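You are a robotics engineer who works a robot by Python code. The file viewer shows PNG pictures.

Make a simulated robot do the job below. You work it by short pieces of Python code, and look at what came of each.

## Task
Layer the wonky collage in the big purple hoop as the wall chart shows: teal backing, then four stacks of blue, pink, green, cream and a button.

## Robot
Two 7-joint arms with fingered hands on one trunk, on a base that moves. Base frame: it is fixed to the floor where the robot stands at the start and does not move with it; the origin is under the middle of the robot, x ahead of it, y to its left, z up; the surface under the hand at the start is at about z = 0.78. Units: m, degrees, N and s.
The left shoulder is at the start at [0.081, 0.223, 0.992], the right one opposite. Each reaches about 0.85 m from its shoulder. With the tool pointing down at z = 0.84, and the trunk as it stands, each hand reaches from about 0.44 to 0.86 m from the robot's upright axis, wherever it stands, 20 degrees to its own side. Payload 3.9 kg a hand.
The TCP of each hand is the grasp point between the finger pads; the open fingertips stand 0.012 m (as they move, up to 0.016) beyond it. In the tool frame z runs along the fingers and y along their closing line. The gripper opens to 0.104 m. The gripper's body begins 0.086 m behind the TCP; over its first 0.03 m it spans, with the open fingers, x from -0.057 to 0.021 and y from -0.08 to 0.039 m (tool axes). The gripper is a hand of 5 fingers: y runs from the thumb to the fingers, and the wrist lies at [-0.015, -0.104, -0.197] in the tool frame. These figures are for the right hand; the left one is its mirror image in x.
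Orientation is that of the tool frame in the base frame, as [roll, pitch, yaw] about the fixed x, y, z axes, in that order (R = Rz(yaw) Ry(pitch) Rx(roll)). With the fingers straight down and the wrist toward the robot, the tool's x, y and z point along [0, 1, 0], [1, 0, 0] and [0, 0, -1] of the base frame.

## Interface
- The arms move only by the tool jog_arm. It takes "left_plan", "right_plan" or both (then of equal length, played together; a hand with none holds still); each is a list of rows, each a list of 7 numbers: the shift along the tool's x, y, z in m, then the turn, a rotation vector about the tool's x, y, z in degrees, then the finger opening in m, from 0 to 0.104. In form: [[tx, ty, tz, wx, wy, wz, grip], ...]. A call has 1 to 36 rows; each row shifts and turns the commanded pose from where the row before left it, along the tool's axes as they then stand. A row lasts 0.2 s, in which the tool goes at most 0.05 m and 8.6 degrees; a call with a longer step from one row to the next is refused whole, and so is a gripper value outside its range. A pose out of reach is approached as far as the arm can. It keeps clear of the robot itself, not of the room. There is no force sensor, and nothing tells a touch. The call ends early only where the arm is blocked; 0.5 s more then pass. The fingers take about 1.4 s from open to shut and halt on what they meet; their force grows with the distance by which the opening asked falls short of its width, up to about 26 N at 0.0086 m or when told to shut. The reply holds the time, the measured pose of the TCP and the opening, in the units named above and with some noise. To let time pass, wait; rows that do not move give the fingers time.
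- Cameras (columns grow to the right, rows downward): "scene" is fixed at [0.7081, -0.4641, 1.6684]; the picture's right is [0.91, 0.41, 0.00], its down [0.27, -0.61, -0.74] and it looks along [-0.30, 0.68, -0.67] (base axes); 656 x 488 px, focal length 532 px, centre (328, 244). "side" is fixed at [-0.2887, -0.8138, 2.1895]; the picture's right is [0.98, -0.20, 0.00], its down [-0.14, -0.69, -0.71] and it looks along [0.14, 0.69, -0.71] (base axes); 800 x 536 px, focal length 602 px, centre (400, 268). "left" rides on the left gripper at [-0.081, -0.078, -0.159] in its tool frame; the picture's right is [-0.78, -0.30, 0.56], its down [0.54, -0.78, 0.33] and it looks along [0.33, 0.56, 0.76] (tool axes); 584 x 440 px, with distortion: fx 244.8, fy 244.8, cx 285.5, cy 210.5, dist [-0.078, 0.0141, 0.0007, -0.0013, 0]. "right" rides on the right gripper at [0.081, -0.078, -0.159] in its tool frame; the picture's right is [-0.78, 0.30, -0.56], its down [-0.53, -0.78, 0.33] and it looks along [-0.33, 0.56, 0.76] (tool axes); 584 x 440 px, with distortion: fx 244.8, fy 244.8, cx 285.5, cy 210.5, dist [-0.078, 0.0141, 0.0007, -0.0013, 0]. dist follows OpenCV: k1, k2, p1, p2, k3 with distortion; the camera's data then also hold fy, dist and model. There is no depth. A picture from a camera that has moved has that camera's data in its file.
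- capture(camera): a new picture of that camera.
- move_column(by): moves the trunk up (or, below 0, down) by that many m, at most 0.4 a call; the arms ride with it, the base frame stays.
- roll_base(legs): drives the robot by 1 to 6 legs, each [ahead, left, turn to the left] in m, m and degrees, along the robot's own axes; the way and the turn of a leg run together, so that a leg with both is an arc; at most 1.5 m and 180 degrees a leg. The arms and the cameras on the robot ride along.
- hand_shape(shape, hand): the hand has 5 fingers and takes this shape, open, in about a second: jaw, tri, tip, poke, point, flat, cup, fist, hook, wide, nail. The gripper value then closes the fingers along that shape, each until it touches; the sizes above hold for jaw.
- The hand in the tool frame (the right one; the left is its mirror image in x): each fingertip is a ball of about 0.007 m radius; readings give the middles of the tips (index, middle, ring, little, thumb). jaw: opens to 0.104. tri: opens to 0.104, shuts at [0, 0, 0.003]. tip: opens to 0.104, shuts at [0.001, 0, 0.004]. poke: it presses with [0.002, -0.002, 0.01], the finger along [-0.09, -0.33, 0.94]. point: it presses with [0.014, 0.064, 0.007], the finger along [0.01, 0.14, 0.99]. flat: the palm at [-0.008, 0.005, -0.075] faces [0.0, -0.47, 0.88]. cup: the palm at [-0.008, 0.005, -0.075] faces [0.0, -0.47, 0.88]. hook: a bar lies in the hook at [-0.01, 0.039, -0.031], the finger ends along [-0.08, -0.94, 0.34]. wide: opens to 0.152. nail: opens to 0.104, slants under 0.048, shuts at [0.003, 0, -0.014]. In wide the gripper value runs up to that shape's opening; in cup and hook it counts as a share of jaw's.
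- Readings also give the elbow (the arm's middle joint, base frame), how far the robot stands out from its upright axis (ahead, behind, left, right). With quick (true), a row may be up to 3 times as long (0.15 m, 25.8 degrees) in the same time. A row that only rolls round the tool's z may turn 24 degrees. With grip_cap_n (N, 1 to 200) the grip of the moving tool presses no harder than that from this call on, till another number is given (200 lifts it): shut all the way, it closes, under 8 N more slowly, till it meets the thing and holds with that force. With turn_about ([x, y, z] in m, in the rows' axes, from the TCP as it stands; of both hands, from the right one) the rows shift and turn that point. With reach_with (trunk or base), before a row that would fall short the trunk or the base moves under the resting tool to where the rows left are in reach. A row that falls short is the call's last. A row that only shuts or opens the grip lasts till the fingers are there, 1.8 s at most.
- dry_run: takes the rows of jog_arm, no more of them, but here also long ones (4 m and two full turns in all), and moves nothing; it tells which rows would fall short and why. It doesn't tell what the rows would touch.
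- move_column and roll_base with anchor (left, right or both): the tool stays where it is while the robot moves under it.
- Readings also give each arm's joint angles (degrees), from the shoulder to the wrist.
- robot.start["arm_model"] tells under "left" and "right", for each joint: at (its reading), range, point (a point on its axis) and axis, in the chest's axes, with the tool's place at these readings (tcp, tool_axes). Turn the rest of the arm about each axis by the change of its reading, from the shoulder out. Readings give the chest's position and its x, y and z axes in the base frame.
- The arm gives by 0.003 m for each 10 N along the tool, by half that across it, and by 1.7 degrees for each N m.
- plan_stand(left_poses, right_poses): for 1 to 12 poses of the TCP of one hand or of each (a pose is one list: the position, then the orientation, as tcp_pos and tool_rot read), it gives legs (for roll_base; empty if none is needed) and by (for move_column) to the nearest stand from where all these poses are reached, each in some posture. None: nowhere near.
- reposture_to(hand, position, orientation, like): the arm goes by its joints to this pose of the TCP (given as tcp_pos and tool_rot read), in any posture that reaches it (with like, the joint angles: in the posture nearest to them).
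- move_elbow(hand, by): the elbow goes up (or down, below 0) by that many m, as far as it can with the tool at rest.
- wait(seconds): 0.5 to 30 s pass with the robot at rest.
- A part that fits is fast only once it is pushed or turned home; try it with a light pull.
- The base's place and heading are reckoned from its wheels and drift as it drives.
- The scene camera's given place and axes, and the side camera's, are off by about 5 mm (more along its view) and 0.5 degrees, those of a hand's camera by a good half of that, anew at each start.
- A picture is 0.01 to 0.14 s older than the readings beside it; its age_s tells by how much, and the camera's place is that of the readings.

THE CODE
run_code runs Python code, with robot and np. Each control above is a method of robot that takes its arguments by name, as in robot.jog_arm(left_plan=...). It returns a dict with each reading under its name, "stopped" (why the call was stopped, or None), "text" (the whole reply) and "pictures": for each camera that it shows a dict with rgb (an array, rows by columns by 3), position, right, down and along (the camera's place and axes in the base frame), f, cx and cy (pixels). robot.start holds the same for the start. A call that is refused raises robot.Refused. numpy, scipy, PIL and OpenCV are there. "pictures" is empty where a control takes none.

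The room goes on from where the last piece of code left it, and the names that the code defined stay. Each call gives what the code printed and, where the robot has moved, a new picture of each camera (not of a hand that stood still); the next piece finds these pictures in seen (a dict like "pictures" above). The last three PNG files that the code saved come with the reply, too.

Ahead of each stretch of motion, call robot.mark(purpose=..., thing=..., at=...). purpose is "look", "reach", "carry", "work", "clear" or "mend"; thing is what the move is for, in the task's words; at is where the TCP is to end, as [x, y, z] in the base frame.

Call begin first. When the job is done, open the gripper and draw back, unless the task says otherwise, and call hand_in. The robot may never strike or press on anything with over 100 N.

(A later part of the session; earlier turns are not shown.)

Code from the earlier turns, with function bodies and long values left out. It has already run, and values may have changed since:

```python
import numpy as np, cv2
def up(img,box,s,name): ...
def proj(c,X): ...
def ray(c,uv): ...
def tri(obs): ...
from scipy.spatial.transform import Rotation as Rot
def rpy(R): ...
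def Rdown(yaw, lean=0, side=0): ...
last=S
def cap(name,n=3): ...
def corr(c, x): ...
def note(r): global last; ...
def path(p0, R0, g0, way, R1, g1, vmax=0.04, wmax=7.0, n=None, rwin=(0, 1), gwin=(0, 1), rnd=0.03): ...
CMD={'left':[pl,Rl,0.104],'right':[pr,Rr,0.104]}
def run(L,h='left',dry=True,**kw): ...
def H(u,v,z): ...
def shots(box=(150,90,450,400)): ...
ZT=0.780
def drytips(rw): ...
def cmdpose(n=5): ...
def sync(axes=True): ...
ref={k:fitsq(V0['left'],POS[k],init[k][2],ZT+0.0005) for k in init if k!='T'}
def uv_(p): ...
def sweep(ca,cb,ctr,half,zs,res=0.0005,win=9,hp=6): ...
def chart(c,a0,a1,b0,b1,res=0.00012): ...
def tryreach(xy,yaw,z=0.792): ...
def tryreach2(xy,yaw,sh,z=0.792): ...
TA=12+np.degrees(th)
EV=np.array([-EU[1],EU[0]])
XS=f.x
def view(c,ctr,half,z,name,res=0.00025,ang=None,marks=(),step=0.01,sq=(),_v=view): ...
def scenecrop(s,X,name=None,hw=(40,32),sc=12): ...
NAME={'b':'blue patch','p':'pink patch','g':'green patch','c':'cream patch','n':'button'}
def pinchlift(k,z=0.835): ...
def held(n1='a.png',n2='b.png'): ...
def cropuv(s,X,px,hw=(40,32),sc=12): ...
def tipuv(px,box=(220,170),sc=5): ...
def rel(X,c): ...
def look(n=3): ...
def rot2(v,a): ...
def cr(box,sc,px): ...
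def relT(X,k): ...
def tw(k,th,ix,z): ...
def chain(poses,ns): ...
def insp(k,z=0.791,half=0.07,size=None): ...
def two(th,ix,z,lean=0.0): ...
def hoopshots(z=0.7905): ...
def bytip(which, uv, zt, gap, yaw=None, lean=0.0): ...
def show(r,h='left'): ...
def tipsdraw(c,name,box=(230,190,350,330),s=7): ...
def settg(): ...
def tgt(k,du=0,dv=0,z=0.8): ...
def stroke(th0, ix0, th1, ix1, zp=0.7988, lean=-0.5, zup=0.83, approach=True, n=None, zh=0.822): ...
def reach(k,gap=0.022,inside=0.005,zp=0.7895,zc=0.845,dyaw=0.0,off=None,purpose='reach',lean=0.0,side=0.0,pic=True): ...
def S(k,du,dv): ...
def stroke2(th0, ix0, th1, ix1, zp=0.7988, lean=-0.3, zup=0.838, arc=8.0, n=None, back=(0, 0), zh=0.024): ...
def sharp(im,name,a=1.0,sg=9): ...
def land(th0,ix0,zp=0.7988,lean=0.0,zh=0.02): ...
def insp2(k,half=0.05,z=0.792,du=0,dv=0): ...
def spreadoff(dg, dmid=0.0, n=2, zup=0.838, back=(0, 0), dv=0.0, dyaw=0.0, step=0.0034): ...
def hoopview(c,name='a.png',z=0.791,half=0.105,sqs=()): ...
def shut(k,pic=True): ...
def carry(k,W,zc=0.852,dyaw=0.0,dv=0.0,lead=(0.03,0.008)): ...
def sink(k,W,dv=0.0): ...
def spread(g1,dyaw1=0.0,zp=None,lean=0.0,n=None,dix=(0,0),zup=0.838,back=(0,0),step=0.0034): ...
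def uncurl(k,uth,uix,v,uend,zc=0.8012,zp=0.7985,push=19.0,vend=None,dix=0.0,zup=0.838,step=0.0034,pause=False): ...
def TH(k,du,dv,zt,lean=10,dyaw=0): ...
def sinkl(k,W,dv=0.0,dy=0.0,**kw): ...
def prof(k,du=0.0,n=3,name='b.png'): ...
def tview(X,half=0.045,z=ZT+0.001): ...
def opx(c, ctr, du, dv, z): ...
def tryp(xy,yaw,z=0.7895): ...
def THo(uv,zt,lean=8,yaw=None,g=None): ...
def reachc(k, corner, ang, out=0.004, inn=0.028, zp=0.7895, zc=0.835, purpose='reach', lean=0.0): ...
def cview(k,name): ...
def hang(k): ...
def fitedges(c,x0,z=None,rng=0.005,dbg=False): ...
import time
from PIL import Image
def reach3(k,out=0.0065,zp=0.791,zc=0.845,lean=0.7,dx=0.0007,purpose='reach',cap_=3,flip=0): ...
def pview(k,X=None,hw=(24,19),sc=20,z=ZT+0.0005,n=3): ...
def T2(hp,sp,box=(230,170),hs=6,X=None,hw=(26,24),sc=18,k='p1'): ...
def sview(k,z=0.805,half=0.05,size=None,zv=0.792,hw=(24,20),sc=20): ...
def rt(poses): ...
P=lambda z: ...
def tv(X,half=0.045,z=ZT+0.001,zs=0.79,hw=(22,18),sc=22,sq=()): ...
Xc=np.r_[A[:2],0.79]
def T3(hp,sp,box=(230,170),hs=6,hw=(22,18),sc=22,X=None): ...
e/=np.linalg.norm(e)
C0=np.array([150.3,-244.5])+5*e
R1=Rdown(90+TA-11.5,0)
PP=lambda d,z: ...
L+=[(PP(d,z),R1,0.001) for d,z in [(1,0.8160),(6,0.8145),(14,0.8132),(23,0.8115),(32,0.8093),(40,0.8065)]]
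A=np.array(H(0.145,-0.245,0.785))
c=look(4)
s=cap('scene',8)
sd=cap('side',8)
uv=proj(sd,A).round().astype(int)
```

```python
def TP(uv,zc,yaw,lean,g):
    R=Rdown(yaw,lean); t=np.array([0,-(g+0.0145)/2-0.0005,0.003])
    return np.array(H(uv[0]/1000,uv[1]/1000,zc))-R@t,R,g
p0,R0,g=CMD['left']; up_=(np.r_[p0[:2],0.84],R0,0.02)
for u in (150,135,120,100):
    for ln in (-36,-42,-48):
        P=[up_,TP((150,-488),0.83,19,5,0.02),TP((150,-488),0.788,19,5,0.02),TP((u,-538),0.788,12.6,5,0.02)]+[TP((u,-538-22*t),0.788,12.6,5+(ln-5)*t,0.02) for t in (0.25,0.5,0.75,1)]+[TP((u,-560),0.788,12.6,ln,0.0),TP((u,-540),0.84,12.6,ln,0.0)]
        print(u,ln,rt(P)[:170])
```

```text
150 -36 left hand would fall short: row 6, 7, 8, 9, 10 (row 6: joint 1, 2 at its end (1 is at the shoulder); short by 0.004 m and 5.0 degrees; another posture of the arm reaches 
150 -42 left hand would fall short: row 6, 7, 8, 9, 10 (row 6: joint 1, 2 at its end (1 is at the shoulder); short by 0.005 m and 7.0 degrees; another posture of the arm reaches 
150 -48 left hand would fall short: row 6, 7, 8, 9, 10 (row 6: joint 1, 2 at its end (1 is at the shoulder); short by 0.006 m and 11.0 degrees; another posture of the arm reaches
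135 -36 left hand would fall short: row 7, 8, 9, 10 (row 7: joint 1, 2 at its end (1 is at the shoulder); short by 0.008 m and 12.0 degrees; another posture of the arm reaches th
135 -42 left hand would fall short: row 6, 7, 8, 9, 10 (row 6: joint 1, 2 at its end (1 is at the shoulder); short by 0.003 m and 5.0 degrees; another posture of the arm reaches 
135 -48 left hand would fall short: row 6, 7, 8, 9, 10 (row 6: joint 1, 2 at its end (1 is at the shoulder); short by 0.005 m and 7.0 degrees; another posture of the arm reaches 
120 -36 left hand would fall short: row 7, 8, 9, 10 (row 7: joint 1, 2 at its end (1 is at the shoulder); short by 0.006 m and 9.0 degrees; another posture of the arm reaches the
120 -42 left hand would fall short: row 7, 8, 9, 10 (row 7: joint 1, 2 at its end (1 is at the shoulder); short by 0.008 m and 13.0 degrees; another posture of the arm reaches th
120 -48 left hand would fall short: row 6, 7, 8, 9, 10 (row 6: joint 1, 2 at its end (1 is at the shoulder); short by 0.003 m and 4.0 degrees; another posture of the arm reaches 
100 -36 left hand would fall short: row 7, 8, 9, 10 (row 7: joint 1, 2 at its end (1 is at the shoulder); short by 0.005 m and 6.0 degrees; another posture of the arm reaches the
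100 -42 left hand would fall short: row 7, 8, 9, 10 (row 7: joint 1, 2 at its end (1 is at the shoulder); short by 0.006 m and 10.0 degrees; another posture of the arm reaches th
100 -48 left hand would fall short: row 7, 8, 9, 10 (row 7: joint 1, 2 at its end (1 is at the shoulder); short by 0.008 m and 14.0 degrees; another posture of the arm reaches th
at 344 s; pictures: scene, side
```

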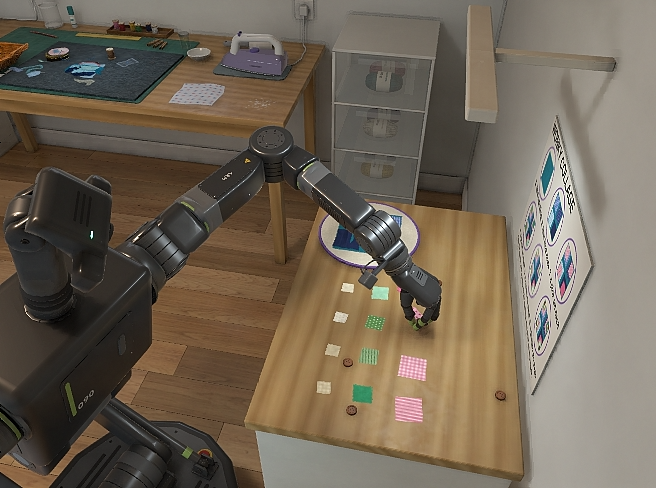

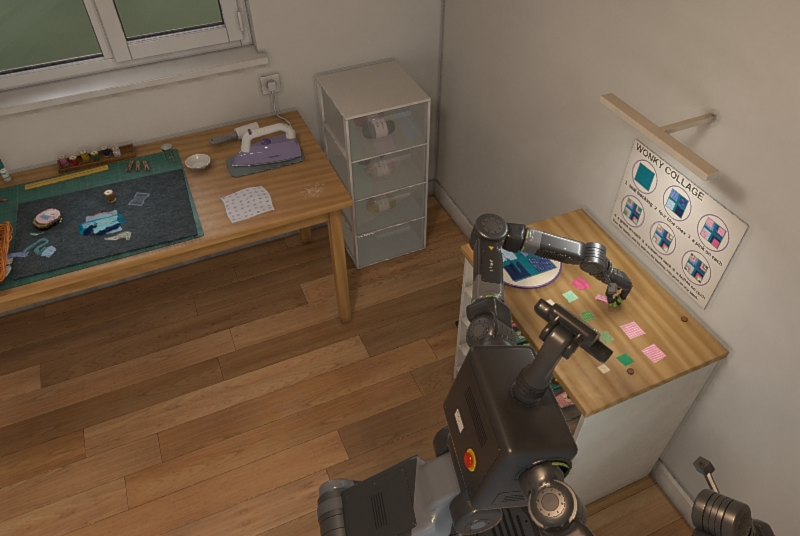

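```python
am=robot.start['arm_model']['left']; print(am)
print(last['text'])
def lst(p,R): return [float(v) for v in p]+[float(v) for v in rpy(R)]
E=[TP((150,-560),0.788,12.6,-42,0.0),TP((150,-538),0.788,12.6,5,0.02),TP((-16,-562),0.788,12.6,-42,0.0),TP((85,-561),0.788,12.6,-42,0.0)]
Hs=[(np.array(tgt(k,0,0,0.805)),Rdown(102.7,-35),0) for k in ('p1','p2','p3','p4')]
q=robot.plan_stand(left_poses=[lst(p,R) for p,R,_ in E+Hs]); print(q['text'])
```

```text
{'at': [24.53, 81.33, 46.81, 121.92, 93.77, -110.72, 27.28], 'range': [[-66.0, 170.0], [-23.0, 147.0], [-147.0, 147.0], [2.0, 144.0], [-164.0, 164.0], [-115.0, 115.0], [-172.0, 172.0]], 'point': [[0.0381, 0.1515, 0.0006], [0.038, 0.221, 0.0007], [0.0441, 0.3182, -0.0125], [0.0649, 0.5471, -0.0247], [0.0926, 0.5234, 0.0671], [0.1419, 0.4347, 0.246], [0.185, 0.4349, 0.2118]], 'axis': [[0.0005, -1.0, -0.002], [0.909, -0.0004, 0.4167], [-0.0623, -0.9889, 0.1351], [0.9448, -0.1021, -0.3114], [-0.2401, 0.431, -0.8698], [-0.2847, -0.8879, -0.3614], [-0.7831, -0.0021, 0.6219]], 'slides': [False, False, False, False, False, False, False], 'tcp': [0.2926, 0.4203, 0.0813], 'tool_axes': [[-0.0005, 1.0, 0.0028], [0.968, -0.0002, 0.2511], [0.2511, 0.0028, -0.968]]}
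time: 343.6
left_tcp_pos: [0.5826, 0.2711, 0.8059]
left_tool_rot: [-179.9, 0.0, 90.0]
left_finger_gap: 0.0
left_shape: tri
left_fingertips: [[-0.0087, 0.0037, 0.0037], [0.0078, 0.0055, 0.0044], [0.0247, -0.0074, -0.0565], [0.036, -0.0079, -0.0632], [-0.0001, -0.0047, 0.0031]]
left_joint angles: [-33.4, 105.2, 41.2, 103.5, 79.0, -47.7, 32.7]
left_elbow: [0.1972, 0.3867, 1.0512]
right_tcp_pos: [0.4082, -0.512, 1.0004]
right_tool_rot: [-180.0, -0.2, 80.0]
right_finger_gap: 0.1037
right_shape: jaw
right_fingertips: [[0.0059, 0.0578, 0.0028], [-0.0113, 0.0587, 0.0031], [-0.028, 0.0593, -0.0002], [-0.0427, 0.0577, -0.0191], [0.0, -0.0588, 0.0023]]
right_joint angles: [130.7, 85.9, -69.3, 128.4, -88.3, 102.7, -130.0]
right_elbow: [0.1412, -0.6992, 1.0189]
left joints allow a turn about the tool's z of: [170.0, -160.0]
trunk travel left (down, up): [-0.127, 0.264]
robot x, y, heading: [0.0285, -0.1483, 0.0]
stands out: [0.597, 0.439, 0.606, 0.617]
chest position: [0.0725, -0.148, 1.0039]
chest axes: [[0.9694, -0.0036, -0.2455], [0.0037, 1.0, -0.0002], [0.2455, -0.0007, 0.9694]]
legs: [[0.0, 0.15, 0.0], [0.0, 0.0, -30.0]]
by: 0.0
at 344 s; pictures: scene, side
```

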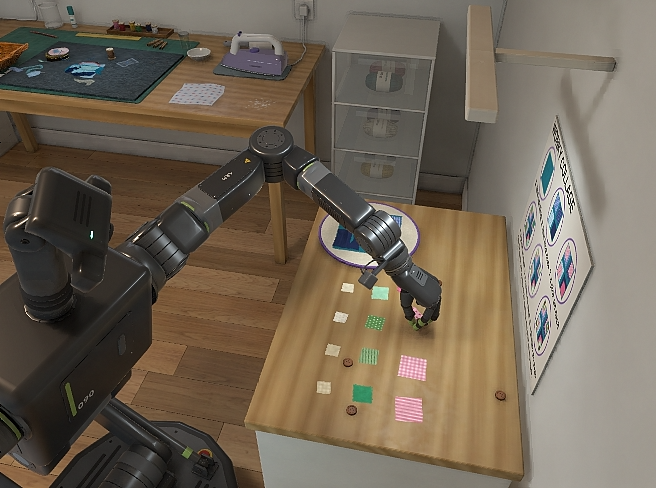

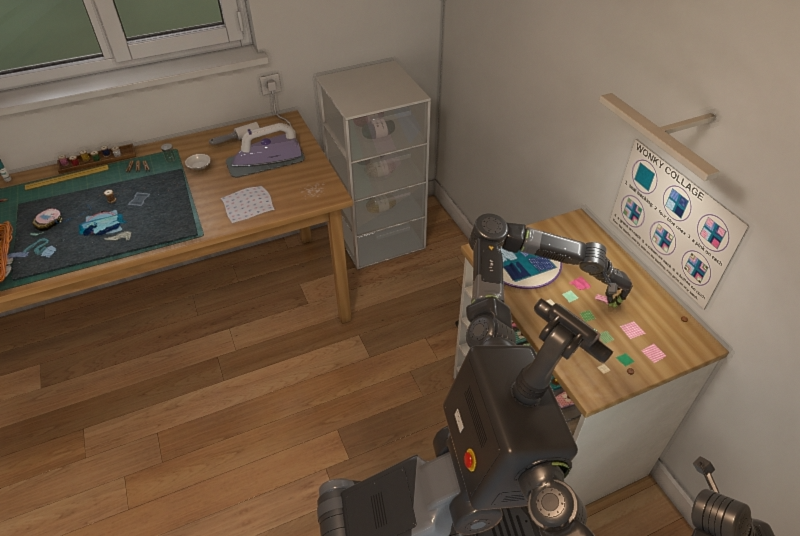

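```python
from scipy.optimize import least_squares
AT=np.array(am['at']); RG=np.array(am['range']); PT=np.array(am['point']); AX=np.array(am['axis']); AX/=np.linalg.norm(AX,axis=1,keepdims=True)
T0=np.array(am['tcp']); U_,_,V_=np.linalg.svd(np.array(am['tool_axes']).T); RT0=U_@V_
def fk(q,cp,cR):
    R=np.eye(3); t=np.zeros(3); el=None
    for i in range(7):
        Ri=Rot.from_rotvec(AX[i]*np.radians(q[i]-AT[i])).as_matrix()
        if i==3: el=R@PT[3]+t
        t=t+R@(PT[i]-Ri@PT[i]); R=R@Ri
    return cp+cR@(R@T0+t),cR@R@RT0,cp+cR@el
cp0=np.array(last['chest position']); cR0=np.array(last['chest axes']).T
p,R,el=fk(np.array(last['left_joint angles']),cp0,cR0); print(p,rpy(R),el)
def iks(p,R,cp,cR,n=40,seed=0):
    rs=np.random.RandomState(seed); out=[]
    for i in range(n):
        q0=RG[:,0]+(RG[:,1]-RG[:,0])*rs.uniform(0.1,0.9,7)
        def f(q):
            a,b,_=fk(q,cp,cR); return np.r_[(a-p)*1000,np.degrees(Rot.from_matrix(R.T@b).as_rotvec())*3]
        o=least_squares(f,q0,bounds=(RG[:,0]+3,RG[:,1]-3),max_nfev=60)
        if o.cost<0.5: out.append((o.x,fk(o.x,cp,cR)[2]))
    return out
t0=time.time()
for nm,(p,R,_) in [('edge150',E[0]),('flat150',E[1]),('edge-16',E[2]),('slot1',Hs[0]),('slot3',Hs[2])]:
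    S_=iks(p,R,cp0,cR0,n=24); print(nm,len(S_))
    for q,el in sorted(S_,key=lambda a:a[1][2])[::2]: print('   ',q.round(0),el.round(3))
print(time.time()-t0)
```

```text
[0.58057129 0.26926882 0.80739109] [179.99071261  -0.194148    90.18256637] [0.19441059 0.38512042 1.0513219 ]
edge150 9
    [  88.    8.  -51.   55.   51. -112.  -43.] [0.428 0.104 0.919]
    [  91.   10.  -58.   55.   58. -109.  -41.] [0.43  0.113 0.932]
    [  97.   13.  -72.   55.   72. -103.  -38.] [0.432 0.126 0.961]
    [ 110.   13. -103.   55.   99.  -88.  -37.] [0.432 0.128 1.026]
    [ 126.    3. -144.   55.  139.  -71.  -47.] [0.42  0.077 1.103]
flat150 15
    [  67.    7.    2.   74.   49. -112.  -58.] [0.381 0.113 0.814]
    [ 83.  37. -54.  74.  98. -77. -48.] [0.368 0.256 0.907]
    [ 87.  39. -63.  74. 103. -73. -49.] [0.367 0.265 0.926]
    [ 99.  42. -85.  74. -62.  63. 127.] [0.368 0.276 0.976]
    [ 117.   40. -115.   74.  143.  -52.  -64.] [0.371 0.267 1.045]
    [126. -20. 133.  74.  95.  87.  55.] [ 0.406 -0.025  1.098]
    [126. -20. 134.  74.  94.  87.  55.] [ 0.405 -0.026  1.099]
    [131. -15. 144.  74.  86.  80.  55.] [ 0.403 -0.002  1.123]
edge-16 8
    [  89.   24.  -69.  101.   78. -111.   -5.] [0.409 0.186 0.921]
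    [  89.   24.  -70.  101.   78. -111.   -4.] [0.409 0.187 0.922]
    [  91.   24.  -72.  101.   80. -109.   -4.] [0.41  0.189 0.929]
    [ 136.   16. -130.  101.  -62.   63.  169.] [0.389 0.145 1.153]
slot1 15
    [  88.   21.   72.   86.  -70. -112.  -87.] [0.401 0.205 0.92 ]
    [ -12.   76.   48.   86.   75. -107.   -2.] [0.094 0.394 0.931]
    [ -34.   79.   63.   86.   82. -101.   -1.] [0.085 0.398 0.96 ]
    [102.  18.  83.  86. -85. -98. -90.] [0.417 0.191 0.984]
    [ 124.   18.  100.   86. -109.  -75.  -88.] [0.399 0.193 1.096]
    [ 145.   25.  116.   86. -136.  -57.  -75.] [0.337 0.226 1.177]
    [ -2. 134. -42.  86. 157. -50. -29.] [0.185 0.318 1.201]
    [166.  37. 131.  86.   1.  47. 134.] [0.239 0.283 1.212]
slot3 12
    [  92.   61.  -11.   20.   24. -101.  -41.] [0.276 0.356 0.98 ]
    [  97.   65.  -48.   20. -124.   97.  144.] [0.263 0.363 0.991]
    [102.  49.  65.  20. -63. -96. -54.] [0.312 0.332 0.996]
    [-59. 115.  48.  20. 119. -86. -36.] [0.26  0.363 1.027]
    [-53. 119.  15.  20. -34.  83. 141.] [0.269 0.357 1.04 ]
    [-53. 120.   9.  20. 153. -82. -40.] [0.271 0.355 1.042]
35.327555656433105
at 344 s; pictures: none, as the robot has not moved
```

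```python
def ik1(p,R,q0,w=0.05,cp=None,cR=None):
    cp=cp0 if cp is None else cp; cR=cR0 if cR is None else cR
    def f(q):
        a,b,_=fk(q,cp,cR); return np.r_[(a-p)*1000,np.degrees(Rot.from_matrix(R.T@b).as_rotvec())*3,w*(q-q0)]
    o=least_squares(f,np.clip(q0,RG[:,0]+2,RG[:,1]-2),bounds=(RG[:,0]+1,RG[:,1]-1),max_nfev=80); return o.x,np.linalg.norm(o.fun[:6])
qn=np.array(last['left_joint angles']); pn,Rn,_=CMD['left']
qa,e=ik1(np.r_[pn[:2],0.865],Rn,qn); print(qa.round(0),e)
pb,Rb,_=TP((150,-470),0.862,19,5,0.02)
for like in ([80,35,-45,80,90,-80,-45],[90,42,-70,80,110,-65,-45],[105,45,-95,80,125,-55,-55],[120,45,-115,80,140,-50,-60]):
    qb,e=ik1(pb,Rb,np.array(like,float)); T=np.linspace(0,1,11)
    F=[fk(qa+(qb-qa)*t,cp0,cR0) for t in T]; P=np.array([f[0] for f in F]); Ln=P[0]+(P[-1]-P[0])*T[:,None]
    print(qb.round(0),round(e,2),'el',F[-1][2].round(3),'maxdev',np.linalg.norm(P-Ln,axis=1).max().round(3)); print(P[1:-1:2].round(3).tolist())
```

```text
[-28. 106.  44. 101.  85. -55.  28.] 0.018970805616858884
[ 83.  42. -42.  77.  95. -88. -42.] 0.01 el [0.351 0.283 0.92 ] maxdev 0.198
[[0.561, 0.326, 0.867], [0.526, 0.375, 0.836], [0.534, 0.341, 0.793], [0.577, 0.249, 0.786], [0.621, 0.133, 0.83]]
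[ 97.  49. -68.  77. 111. -75. -45.] 0.01 el [0.338 0.309 0.976] maxdev 0.179
[[0.56, 0.322, 0.863], [0.529, 0.359, 0.829], [0.542, 0.315, 0.79], [0.584, 0.22, 0.789], [0.622, 0.119, 0.833]]
[113.  51. -94.  77. 126. -65. -50.] 0.01 el [0.33  0.314 1.03 ] maxdev 0.164
[[0.558, 0.319, 0.859], [0.529, 0.344, 0.816], [0.547, 0.284, 0.779], [0.589, 0.183, 0.786], [0.622, 0.099, 0.833]]
[ 126.   49. -115.   77.  140.  -58.  -58.] 0.01 el [0.327 0.307 1.074] maxdev 0.152
[[0.555, 0.317, 0.853], [0.527, 0.328, 0.802], [0.549, 0.247, 0.766], [0.588, 0.139, 0.78], [0.619, 0.077, 0.829]]
at 344 s; pictures: none, as the robot has not moved
```

```python
pb,Rb,_=TP((150,-486),0.89,19.2,5,0.02)
robot.mark(purpose='reach',thing=NAME['p'],at=[float(v) for v in TP((150,-488),0.7875,19.2,5,0.02)[0]])
r=note(robot.hand_shape(shape='tip',hand='left')); CMD['left'][2]=0.104; show(r)
p,R,g=CMD['left']
run(path(p,R,g,[np.r_[p[:2],0.895]+np.r_[-0.015*EV,0]],Rdown(78,1),0.02,vmax=0.042),grip_cap_n=8)
qb,e=ik1(pb,Rb,np.array([95,48,-65,80,110,-78,-42.])); print(qb.round(0),e)
try:
    r=note(robot.reposture_to(hand='left',position=[float(v) for v in pb],orientation=[float(v) for v in rpy(Rb)],like=[float(v) for v in qb]))
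    CMD['left']=[pb,Rb,0.02]; show(r); print(r['left_joint angles'],r['left_elbow']); sync()
except robot.Refused as ex: print('REFUSED',ex)
```

```text
t 344.5 stop None tcp [0.5826 0.271  0.806 ] err [-0.7  0.8 -0.5] rot [-179.9, 0.0, 90.0] gap 0.0963 ix [-1.6, 55.9, 2.8] mid [8.3, -4.8, -46.2] th [0.3, -56.2, 1.9]
t 345.7 stop None tcp [0.5849 0.2538 0.8945] err [-1.5 -1.7 -0.5] rot [179.1, -0.1, 78.1] gap 0.0364 ix [-1.4, 21.5, 3.7] mid [9.0, -4.3, -46.7] th [0.0, -27.2, 3.3]
[ 99.  46. -64.  76. 109. -78. -41.] 0.006726203376481989
t 350.8 stop None tcp [0.6385 0.0629 0.8955] err [0.8 0.7 1. ] rot [174.9, 0.0, 19.3] gap 0.0176 ix [0.2, 16.5, 4.2] mid [8.5, -3.9, -47.0] th [0.3, -18.3, 3.1]
[-42.2, 137.5, 48.4, 77.0, 154.9, -55.0, -62.3] [0.3293, 0.2823, 1.1275]
sync: cmd-mine mm [-0.4 -0.3  0.1] meas-cmd [1.2 1.  0.9] rpy [175.   -0.   19.2]
at 351 s; pictures: scene, left, side
```

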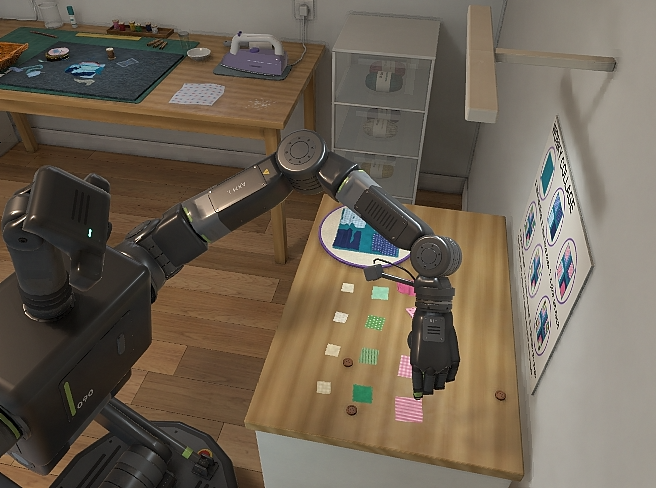

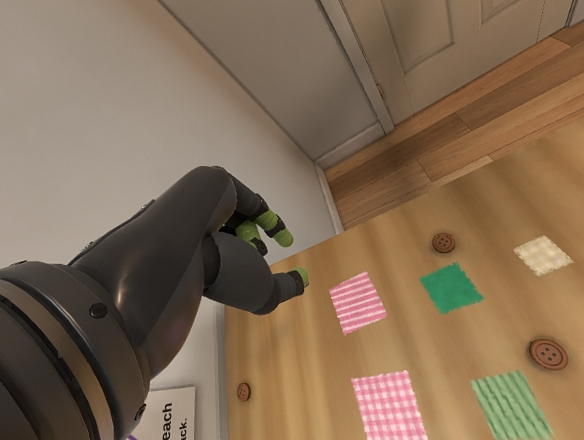

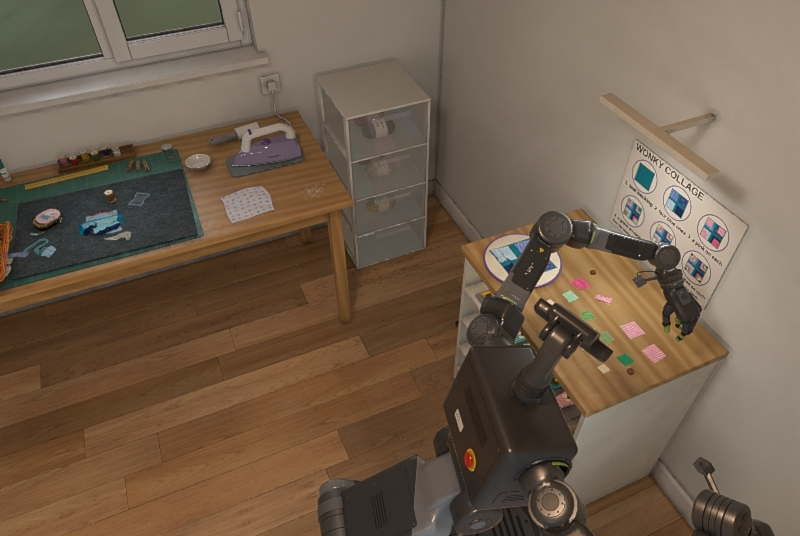

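```python
B0=np.array([0.0285,-0.1483,0.0])
def chest(hd,dx=0,dy=0):
    Rz=Rot.from_euler('z',hd,degrees=True).as_matrix(); return B0+[dx,dy,0]+Rz@(cp0-B0),Rz@cR0
def margin(p,R,q0,cp,cR):
    # best margin to the joint limits within this branch
    def f(q):
        a,b,_=fk(q,cp,cR); m=np.minimum(q-RG[:,0],RG[:,1]-q)
        return np.r_[(a-p)*1000,np.degrees(Rot.from_matrix(R.T@b).as_rotvec())*3,0.02*np.maximum(0,25-m)**1.5]
    o=least_squares(f,np.array(q0,float),max_nfev=100); q=o.x
    return q.round(0),round(np.minimum(q-RG[:,0],RG[:,1]-q).min(),1),round(np.linalg.norm(o.fun[:6]),1)
qf=np.array(last['left_joint angles'])
for hd in (0,-12,-18,-24):
    cp,cR=chest(hd); print('heading',hd)
    for nm,(p,R,_),q0 in [('edge150',TP((150,-561),0.788,12.6,-42,0.0),qf),('edge85',E[3],qf),('edge-16',E[2],qf),
        ('slot1 y102',Hs[0],[-25,75,55,86,80,-103,0]),('slot3 y102',Hs[2],[-50,110,48,25,119,-86,-36]),
        ('slot3 y12',(np.array(tgt('p3',0,0,0.805)),Rdown(12.7,-35),0),[-50,110,48,35,119,-86,-126]),
        ('slot2 y12',(np.array(tgt('p2',0,0,0.805)),Rdown(12.7,-35),0),[-40,100,48,45,119,-86,-126]),
        ('slot1 y12',(np.array(tgt('p1',0,0,0.805)),Rdown(12.7,-35),0),[-25,75,55,86,90,-103,-100]),
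        ('slot2 btn',(np.array(tgt('p2',-0.015,0.015,0.8)),Rdown(102,0),0),[-20,68,71,70,90,-99,0]),
        ('n2',(np.array([0.784,0.183,0.78]),Rdown(90,0),0),[-40,125,45,70,100,-50,20])]:
        print('  ',nm,*margin(p,R,q0,cp,cR))
```

```text
heading 0
   edge150 [-67. 167.  71.  55. 104. -86. -37.] -20.3 0.5
   edge85 [-63. 161.  71.  77. 103. -83. -23.] -13.5 0.3
   edge-16 [-60. 156.  71. 101. 102. -80.  -4.] -8.8 0.2
   slot1 y102 [-45.  80.  71.  86.  84. -99.  -1.] 16.0 0.0
   slot3 y102 [-53. 118.  18.  21. 143. -83. -38.] 12.9 0.3
   slot3 y12 [ -41.  103.   46.   49.  104.  -88. -108.] 25.0 0.0
   slot2 y12 [ -46.   81.   73.   75.   84. -101. -101.] 13.9 0.0
   slot1 y12 [ -47.   78.   73.   97.   87. -102.  -82.] 13.4 0.0
   slot2 btn [-14.  57.  75.  81.  70. -90. -31.] 25.0 0.0
   n2 [-62. 147.  51.  53. 109. -38.  18.] 0.1 0.2
heading -12
   edge150 [-59. 148.  60.  73. 108. -80. -30.] -0.7 0.1
   edge85 [-55. 143.  60.  91. 105. -78. -18.] 4.0 0.1
   edge-16 [-52. 140.  62. 112. 102. -77.   1.] 7.1 0.1
   slot1 y102 [ -52.   63.   87.   87.   78. -105.   -7.] 9.7 0.0
   slot3 y102 [-34.  95.  44.  25.  96. -90. -36.] 22.6 0.0
   slot3 y12 [ -45.   83.   75.   52.   79. -100. -111.] 14.5 0.0
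   slot2 y12 [ -52.   64.   89.   74.   76. -107. -108.] 8.0 0.1
   slot1 y12 [ -54.   60.   87.   98.   83. -107.  -88.] 7.7 0.1
   slot2 btn [-41.  48.  97.  77.  80. -85. -36.] 25.0 0.0
   n2 [-48. 129.  34.  68. 105. -33.  25.] 17.9 0.0
heading -18
   edge150 [-54. 139.  54.  80. 109. -77. -28.] 8.2 0.1
   edge85 [-50. 135.  54.  97. 105. -77. -16.] 12.5 0.0
   edge-16 [-48. 132.  56. 118. 102. -76.   3.] 15.3 0.0
   slot1 y102 [ -54.   55.   92.   85.   76. -107.  -11.] 8.1 0.1
   slot3 y102 [-42.  89.  78.  20.  70. -95. -42.] 17.7 0.1
   slot3 y12 [ -48.   75.   86.   51.   72. -104. -115.] 11.1 0.0
   slot2 y12 [ -55.   57.   95.   72.   74. -109. -112.] 6.5 0.1
   slot1 y12 [ -56.   52.   92.   97.   82. -109.  -92.] 6.3 0.1
   slot2 btn [-41.  44. 105.  72.  76. -90. -41.] 25.0 0.0
   n2 [-37. 122.  21.  73. 105. -30.  26.] 25.0 0.0
heading -24
   edge150 [-47. 130.  47.  86. 108. -76. -27.] 17.0 0.0
   edge85 [-44. 126.  47. 102. 104. -76. -14.] 21.4 0.0
   edge-16 [-42. 123.  50. 123. 100. -77.   4.] 21.2 0.0
   slot1 y102 [ -56.   48.   97.   83.   74. -108.  -15.] 7.0 0.1
   slot3 y102 [-42.  87. 123.  10.  25. -96. -51.] 7.9 2.2
   slot3 y12 [ -50.   70.   96.   47.   64. -106. -120.] 8.9 0.0
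   slot2 y12 [ -57.   51.  100.   69.   71. -110. -117.] 5.5 0.1
   slot1 y12 [ -58.   44.   96.   95.   80. -110.  -96.] 5.5 0.1
   slot2 btn [-43.  41. 114.  67.  73. -92. -46.] 22.8 0.0
   n2 [-22. 122.  -3.  77. 116. -23.  21.] 25.0 0.0
at 351 s; pictures: none, as the robot has not moved
```

```python
s=cap('scene',4); sd=cap('side',4); sc_=corr(s,XS)
def ov(cam,box,sc,name,zs):
    im=cv2.resize(np.clip(cam['rgb'][box[1]:box[3],box[0]:box[2]].astype(np.float32)*1.6,0,255).astype(np.uint8),None,fx=sc,fy=sc,interpolation=cv2.INTER_CUBIC).copy()
    for z,col in zs:
        for r_ in (0.25,0.30,0.35):
            t=np.radians(np.arange(0,360,3)); P=np.c_[B0[0]+r_*np.cos(t),B0[1]+r_*np.sin(t),np.full(len(t),z)]
            for u_ in proj(cam,P): cv2.circle(im,(int((u_[0]-box[0]+.5)*sc),int((u_[1]-box[1]+.5)*sc)),1,col,-1)
    Image.fromarray(im).save(name)
ov(sc_,(20,340,320,488),4,'a.png',[(0.2,(255,255,0))])
ov(sd,(380,330,680,536),4,'b.png',[(0.2,(255,255,0))])
rc=cap('right',2); Image.fromarray(np.clip(rc['rgb'].astype(np.float32)*1.4,0,255).astype(np.uint8)).resize((1168,880),Image.LANCZOS).save('c.png')
```

```text
at 351 s; pictures: a.png, b.png, c.png
```

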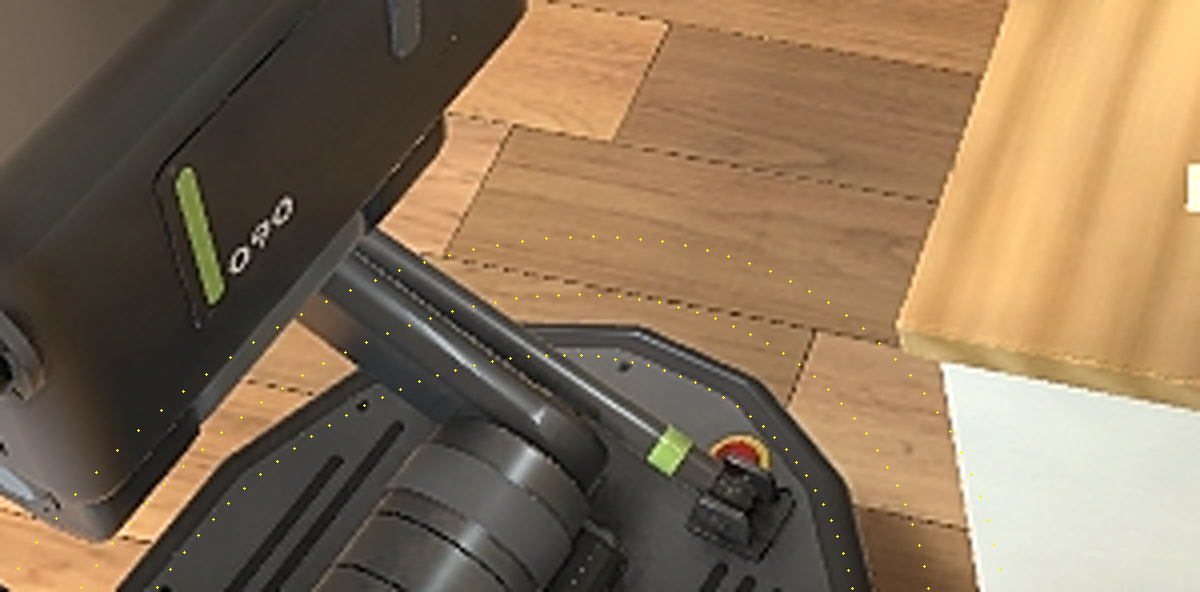

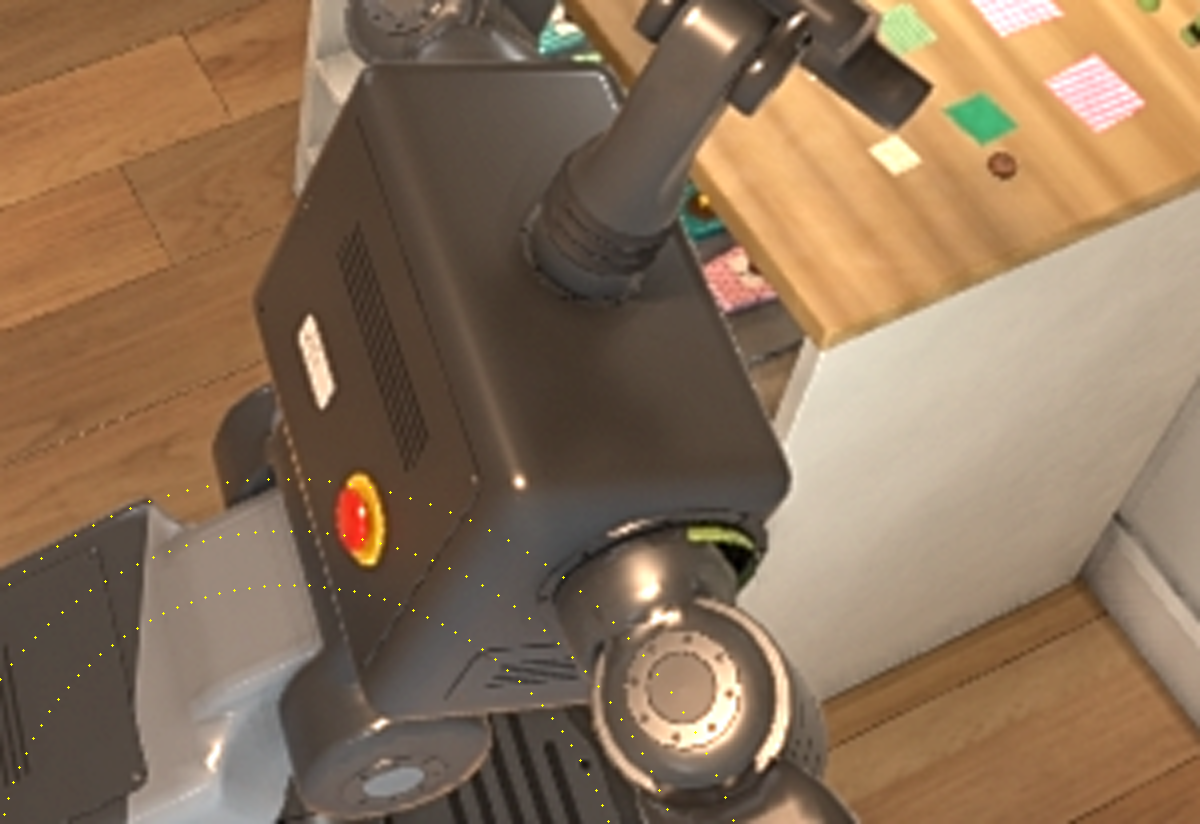

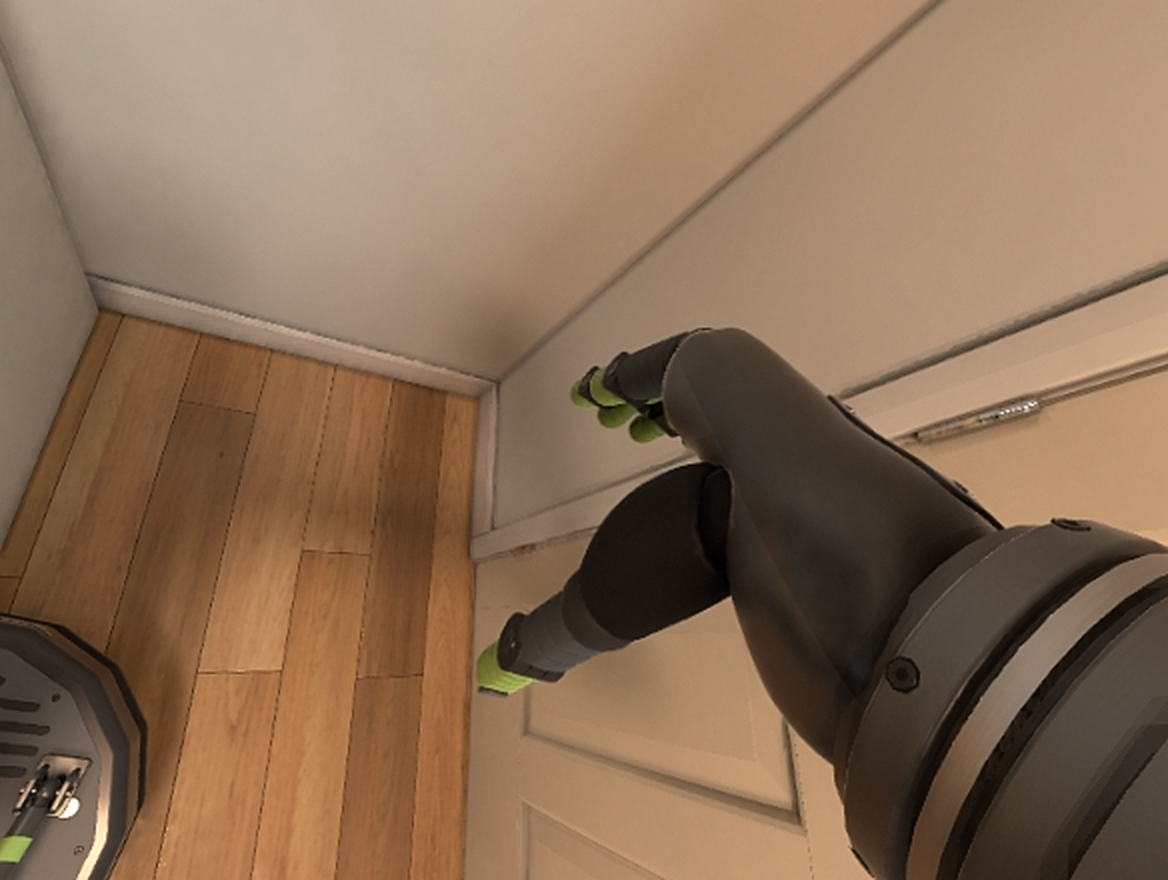

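```python
for px in [(237,200),(235,280),(232,420)]:
    d=ray(rc,np.array(px,float)); P=rc['position']-d*rc['position'][2]/d[2]; print(px,P.round(3),uv_(P))
cA=look(6); FA={}
for k in ('p3','p4','g3','g4','c4'):
    try: FA[k]=fitedges(cA,ref[k],dbg=True)
    except Exception as ex: print(k,ex)
view(cA,np.array(H(0.08,-0.49,0))[:2],(0.14,0.10),ZT,'a.png',res=0.0003,step=0.02,sq=list(FA.values()))
```

```text
(237, 200) [ 1.014 -0.753  0.   ] [  355.1 -1378. ]
(235, 280) [ 0.597 -0.858  0.   ] [  -74.8 -1395.8]
(232, 420) [ 0.031 -0.995  0.   ] [ -657.  -1415.1]
edges [9 0 9 9] rms 0.23 d [-0.3 -0.7 -0.2 -0. ]
edges [9 9 9 9] rms 0.32 d [ 0.5 -1.9 -0.1 -0.1]
edges [9 0 9 9] rms 0.24 d [ 0.2 -2.6 -1.1 -1.4]
edges [9 9 9 9] rms 0.27 d [ 0.2 -1.6  0.7  0.1]
edges [9 9 9 9] rms 0.25 d [-0.1 -1.8 -1.3 -0.1]
at 351 s; pictures: a.png
```

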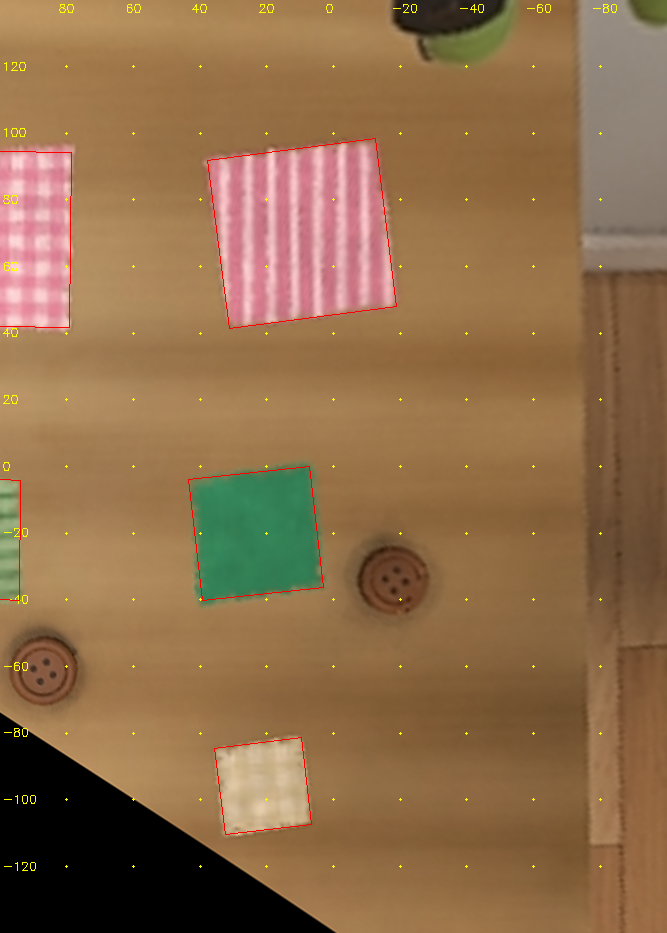

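```python
robot.mark(purpose='reach',thing=NAME['p'],at=[float(v) for v in TP((150,-488),0.7875,19.2,5,0.02)[0]])
r=note(robot.roll_base(legs=[[0,0,-19]],anchor='left')); print(r['text'])
sync()
cB=look(6); FB={}
for k in ('p3','p4','g3','g4','c4'):
    try: FB[k]=fitedges(cB,FA[k],dbg=True)
    except Exception as ex: print(k,ex)
view(cB,np.array(H(0.08,-0.49,0))[:2],(0.14,0.10),ZT,'a.png',res=0.0003,step=0.02,sq=list(FA.values()))
```

```text
time: 354.0
left_tcp_pos: [0.6379, 0.0636, 0.8938]
left_tool_rot: [174.8, 0.1, 19.5]
left_finger_gap: 0.0176
left_shape: tip
left_fingertips: [[0.0002, 0.0165, 0.0042], [0.0085, -0.0039, -0.047], [0.0255, -0.0074, -0.055], [0.0365, -0.0077, -0.0612], [0.0003, -0.0183, 0.0031]]
left_joint angles: [-14.7, 104.8, 31.0, 92.8, 133.6, -60.6, -49.3]
left_elbow: [0.336, 0.3149, 1.0742]
right_tcp_pos: [0.271, -0.6153, 0.9997]
right_tool_rot: [180.0, -0.1, 61.1]
right_finger_gap: 0.1037
right_shape: jaw
right_fingertips: [[0.0059, 0.0578, 0.0028], [-0.0113, 0.0587, 0.0031], [-0.028, 0.0593, -0.0002], [-0.0427, 0.0577, -0.0191], [0.0, -0.0588, 0.0023]]
right_joint angles: [130.1, 86.2, -69.7, 128.7, -88.7, 102.0, -130.0]
right_elbow: [-0.0421, -0.7023, 1.024]
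trunk travel left (down, up): [-0.13, 0.261]
robot x, y, heading: [0.0315, -0.1478, -18.9]
stands out: [0.562, 0.438, 0.601, 0.617]
chest position: [0.0685, -0.1615, 1.0076]
chest axes: [[0.9174, -0.3171, -0.2403], [0.3266, 0.9452, -0.0003], [0.2272, -0.0782, 0.9707]]
sync: cmd-mine mm [-0.6  1.4 -0.4] meas-cmd [ 1.1  0.4 -0.4] rpy [174.8    0.03  19.38]
edges [9 0 9 9] rms 0.23 d [-1.6  0.8  0.2 -0. ]
edges [9 9 9 9] rms 0.28 d [-1.5  1.2  0.1 -0.2]
edges [9 0 9 9] rms 0.26 d [-1.2  0.5  0.2 -0.1]
edges [9 9 9 9] rms 0.24 d [-1.   0.9  0.3 -0. ]
edges [9 9 9 9] rms 0.27 d [-0.6  0.6  0.2 -0.1]
at 354 s; pictures: scene, right, side, a.png
```

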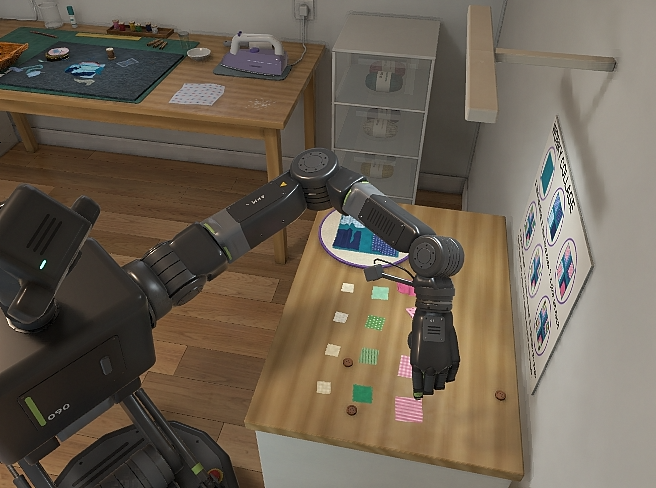

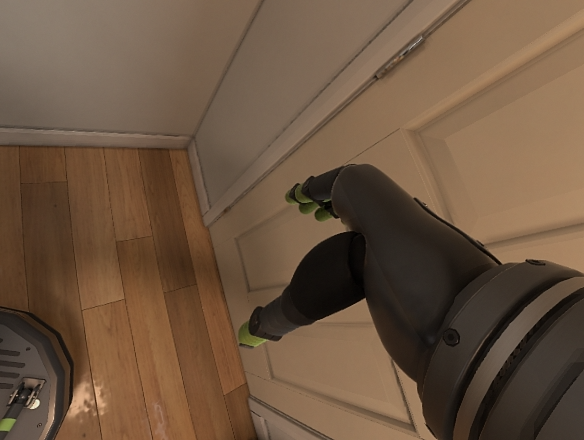

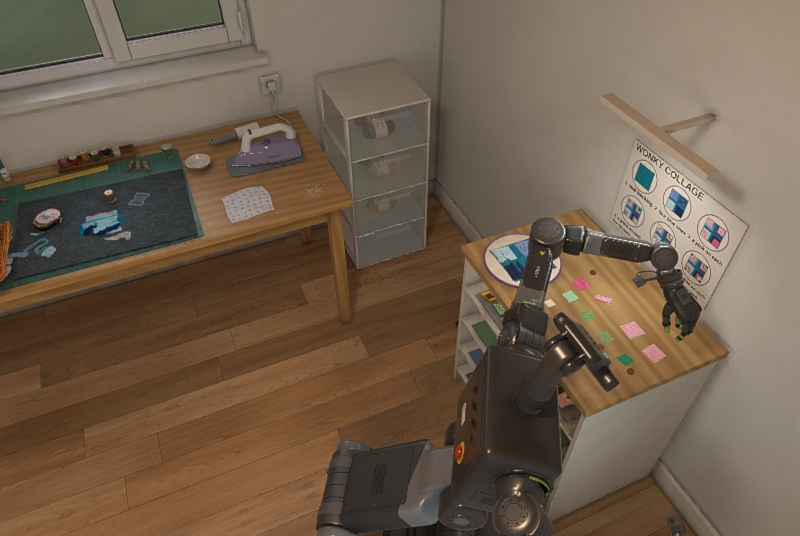

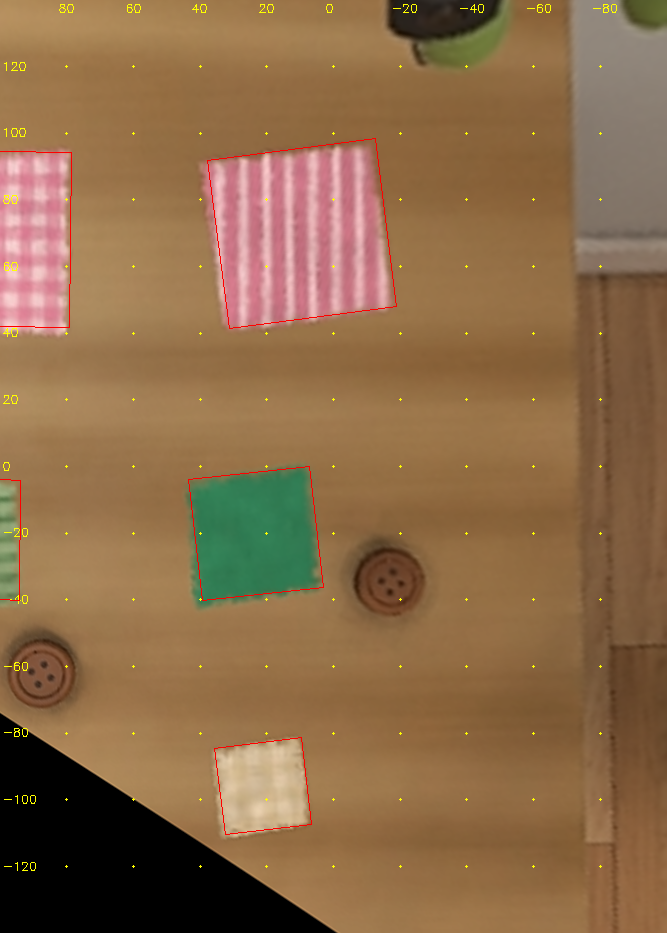

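```python
def VE(u): return -562.5+(u-150)*0.0155
def thumb_at(x,lead):
    a=np.radians(x[2]); e=np.array([np.sin(a),-np.cos(a)]); return uv_(x[:2]+e*(x[3]/2-lead)).astype(float)
x=FB['p4']; th0=thumb_at(x,0.019); G0=0.020; print(th0,x)
YE=TA+0.9
for ln in (-38,-44):
  for k,yy in (('p4',102.7),('p4',12.7),('p3',12.7),('p3',102.7),('p2',12.7),('p1',12.7)):
    P=[TP(th0,0.7875,x[2],5,G0),TP((150,VE(150)+24),0.7875,YE,5,G0)]+[TP((150,VE(150)+24-22*t),0.7875,YE,5+(ln-5)*t,G0) for t in (0.25,0.5,0.75,1)]+[TP((150,VE(150)+2),0.7875,YE,ln,0.0),TP((150,-540),0.85,YE,ln,0.0),(tgt(k,0,0,0.85),Rdown(yy,-35),0.0),(tgt(k,0,0,0.803),Rdown(yy,-35),0.0)]
    print(ln,k,yy,rt(P)[:200])
```

```text
[ 149.5 -485.3] [ 0.62925707  0.08510675 19.21639629  0.05050974]
-38 p4 102.7 OK
-38 p4 12.7 OK
-38 p3 12.7 OK
-38 p3 102.7 OK
-38 p2 12.7 OK
-38 p1 12.7 OK
-44 p4 102.7 OK
-44 p4 12.7 OK
-44 p3 12.7 OK
-44 p3 102.7 OK
-44 p2 12.7 OK
-44 p1 12.7 OK
at 354 s; pictures: scene, side
```

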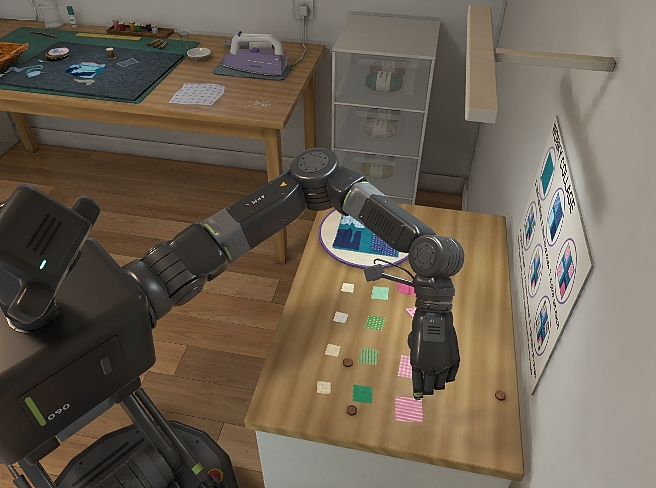

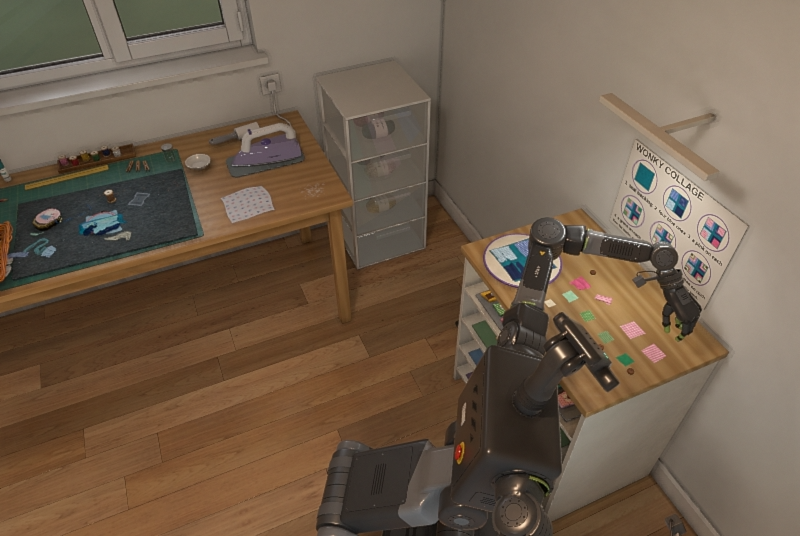

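```python
ZD=0.7878
def eview(X=None,half=0.04,z=ZT+0.001,hw=(22,18),sc=22):
    c=look(3); s=cap('scene',4); th=c['tcp']+c['R']@c['tips'][4]; ix=c['tcp']+c['R']@c['tips'][0]
    X=np.r_[th[:2],0.785] if X is None else X
    view(c,X,half,z,'a.png',res=half/440,marks=[th,ix]); scenecrop(s,X,'b.png',hw=hw,sc=sc)
    a=uv_(th); print('thumb',a,'in from edge',round(a[1]-VE(a[0]),1),'z',round((th[2]-ZT)*1000,1),'| index',uv_(ix),round((ix[2]-ZT)*1000,1)); return c,s
pa,Ra,_=TP(th0,ZD+0.005,x[2],5,G0)
L=path(*CMD['left'],[pa],Ra,G0,vmax=0.04)
L+=[TP(th0,ZD+0.001,x[2],5,G0),TP(th0,ZD,x[2],5,G0)]
run(L,grip_cap_n=8)
robot.mark(purpose='work',thing=NAME['p'],at=[float(v) for v in TP((150,VE(150)+2),ZD,YE,-42,0.0)[0]])
e1=np.array([150,VE(150)+25])
L=[TP(th0+(e1-th0)*t,ZD,x[2]+(YE-x[2])*t,5,G0) for t in (0.12,0.4,0.75,1)]
run(L); c,s=eview()
```

```text
t 355.6 stop None tcp [0.6378 0.0636 0.7943] err [0.7 0.8 2. ] rot [174.9, -0.1, 19.5] gap 0.0183 ix [0.2, 16.5, 4.2] mid [8.5, -3.9, -47.0] th [-1.2, -18.1, 2.9]
t 356.8 stop None tcp [0.6449 0.0114 0.794 ] err [-1.4  0.2  1.7] rot [175.0, 0.0, 12.8] gap 0.0185 ix [0.2, 16.5, 4.2] mid [8.5, -3.9, -47.0] th [0.6, -18.0, 3.2]
thumb [ 150.  -536.3] in from edge 26.2 z 9.3 | index [ 150.2 -570.7] 11.2
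at 357 s; pictures: scene, left, side, a.png, b.png
```

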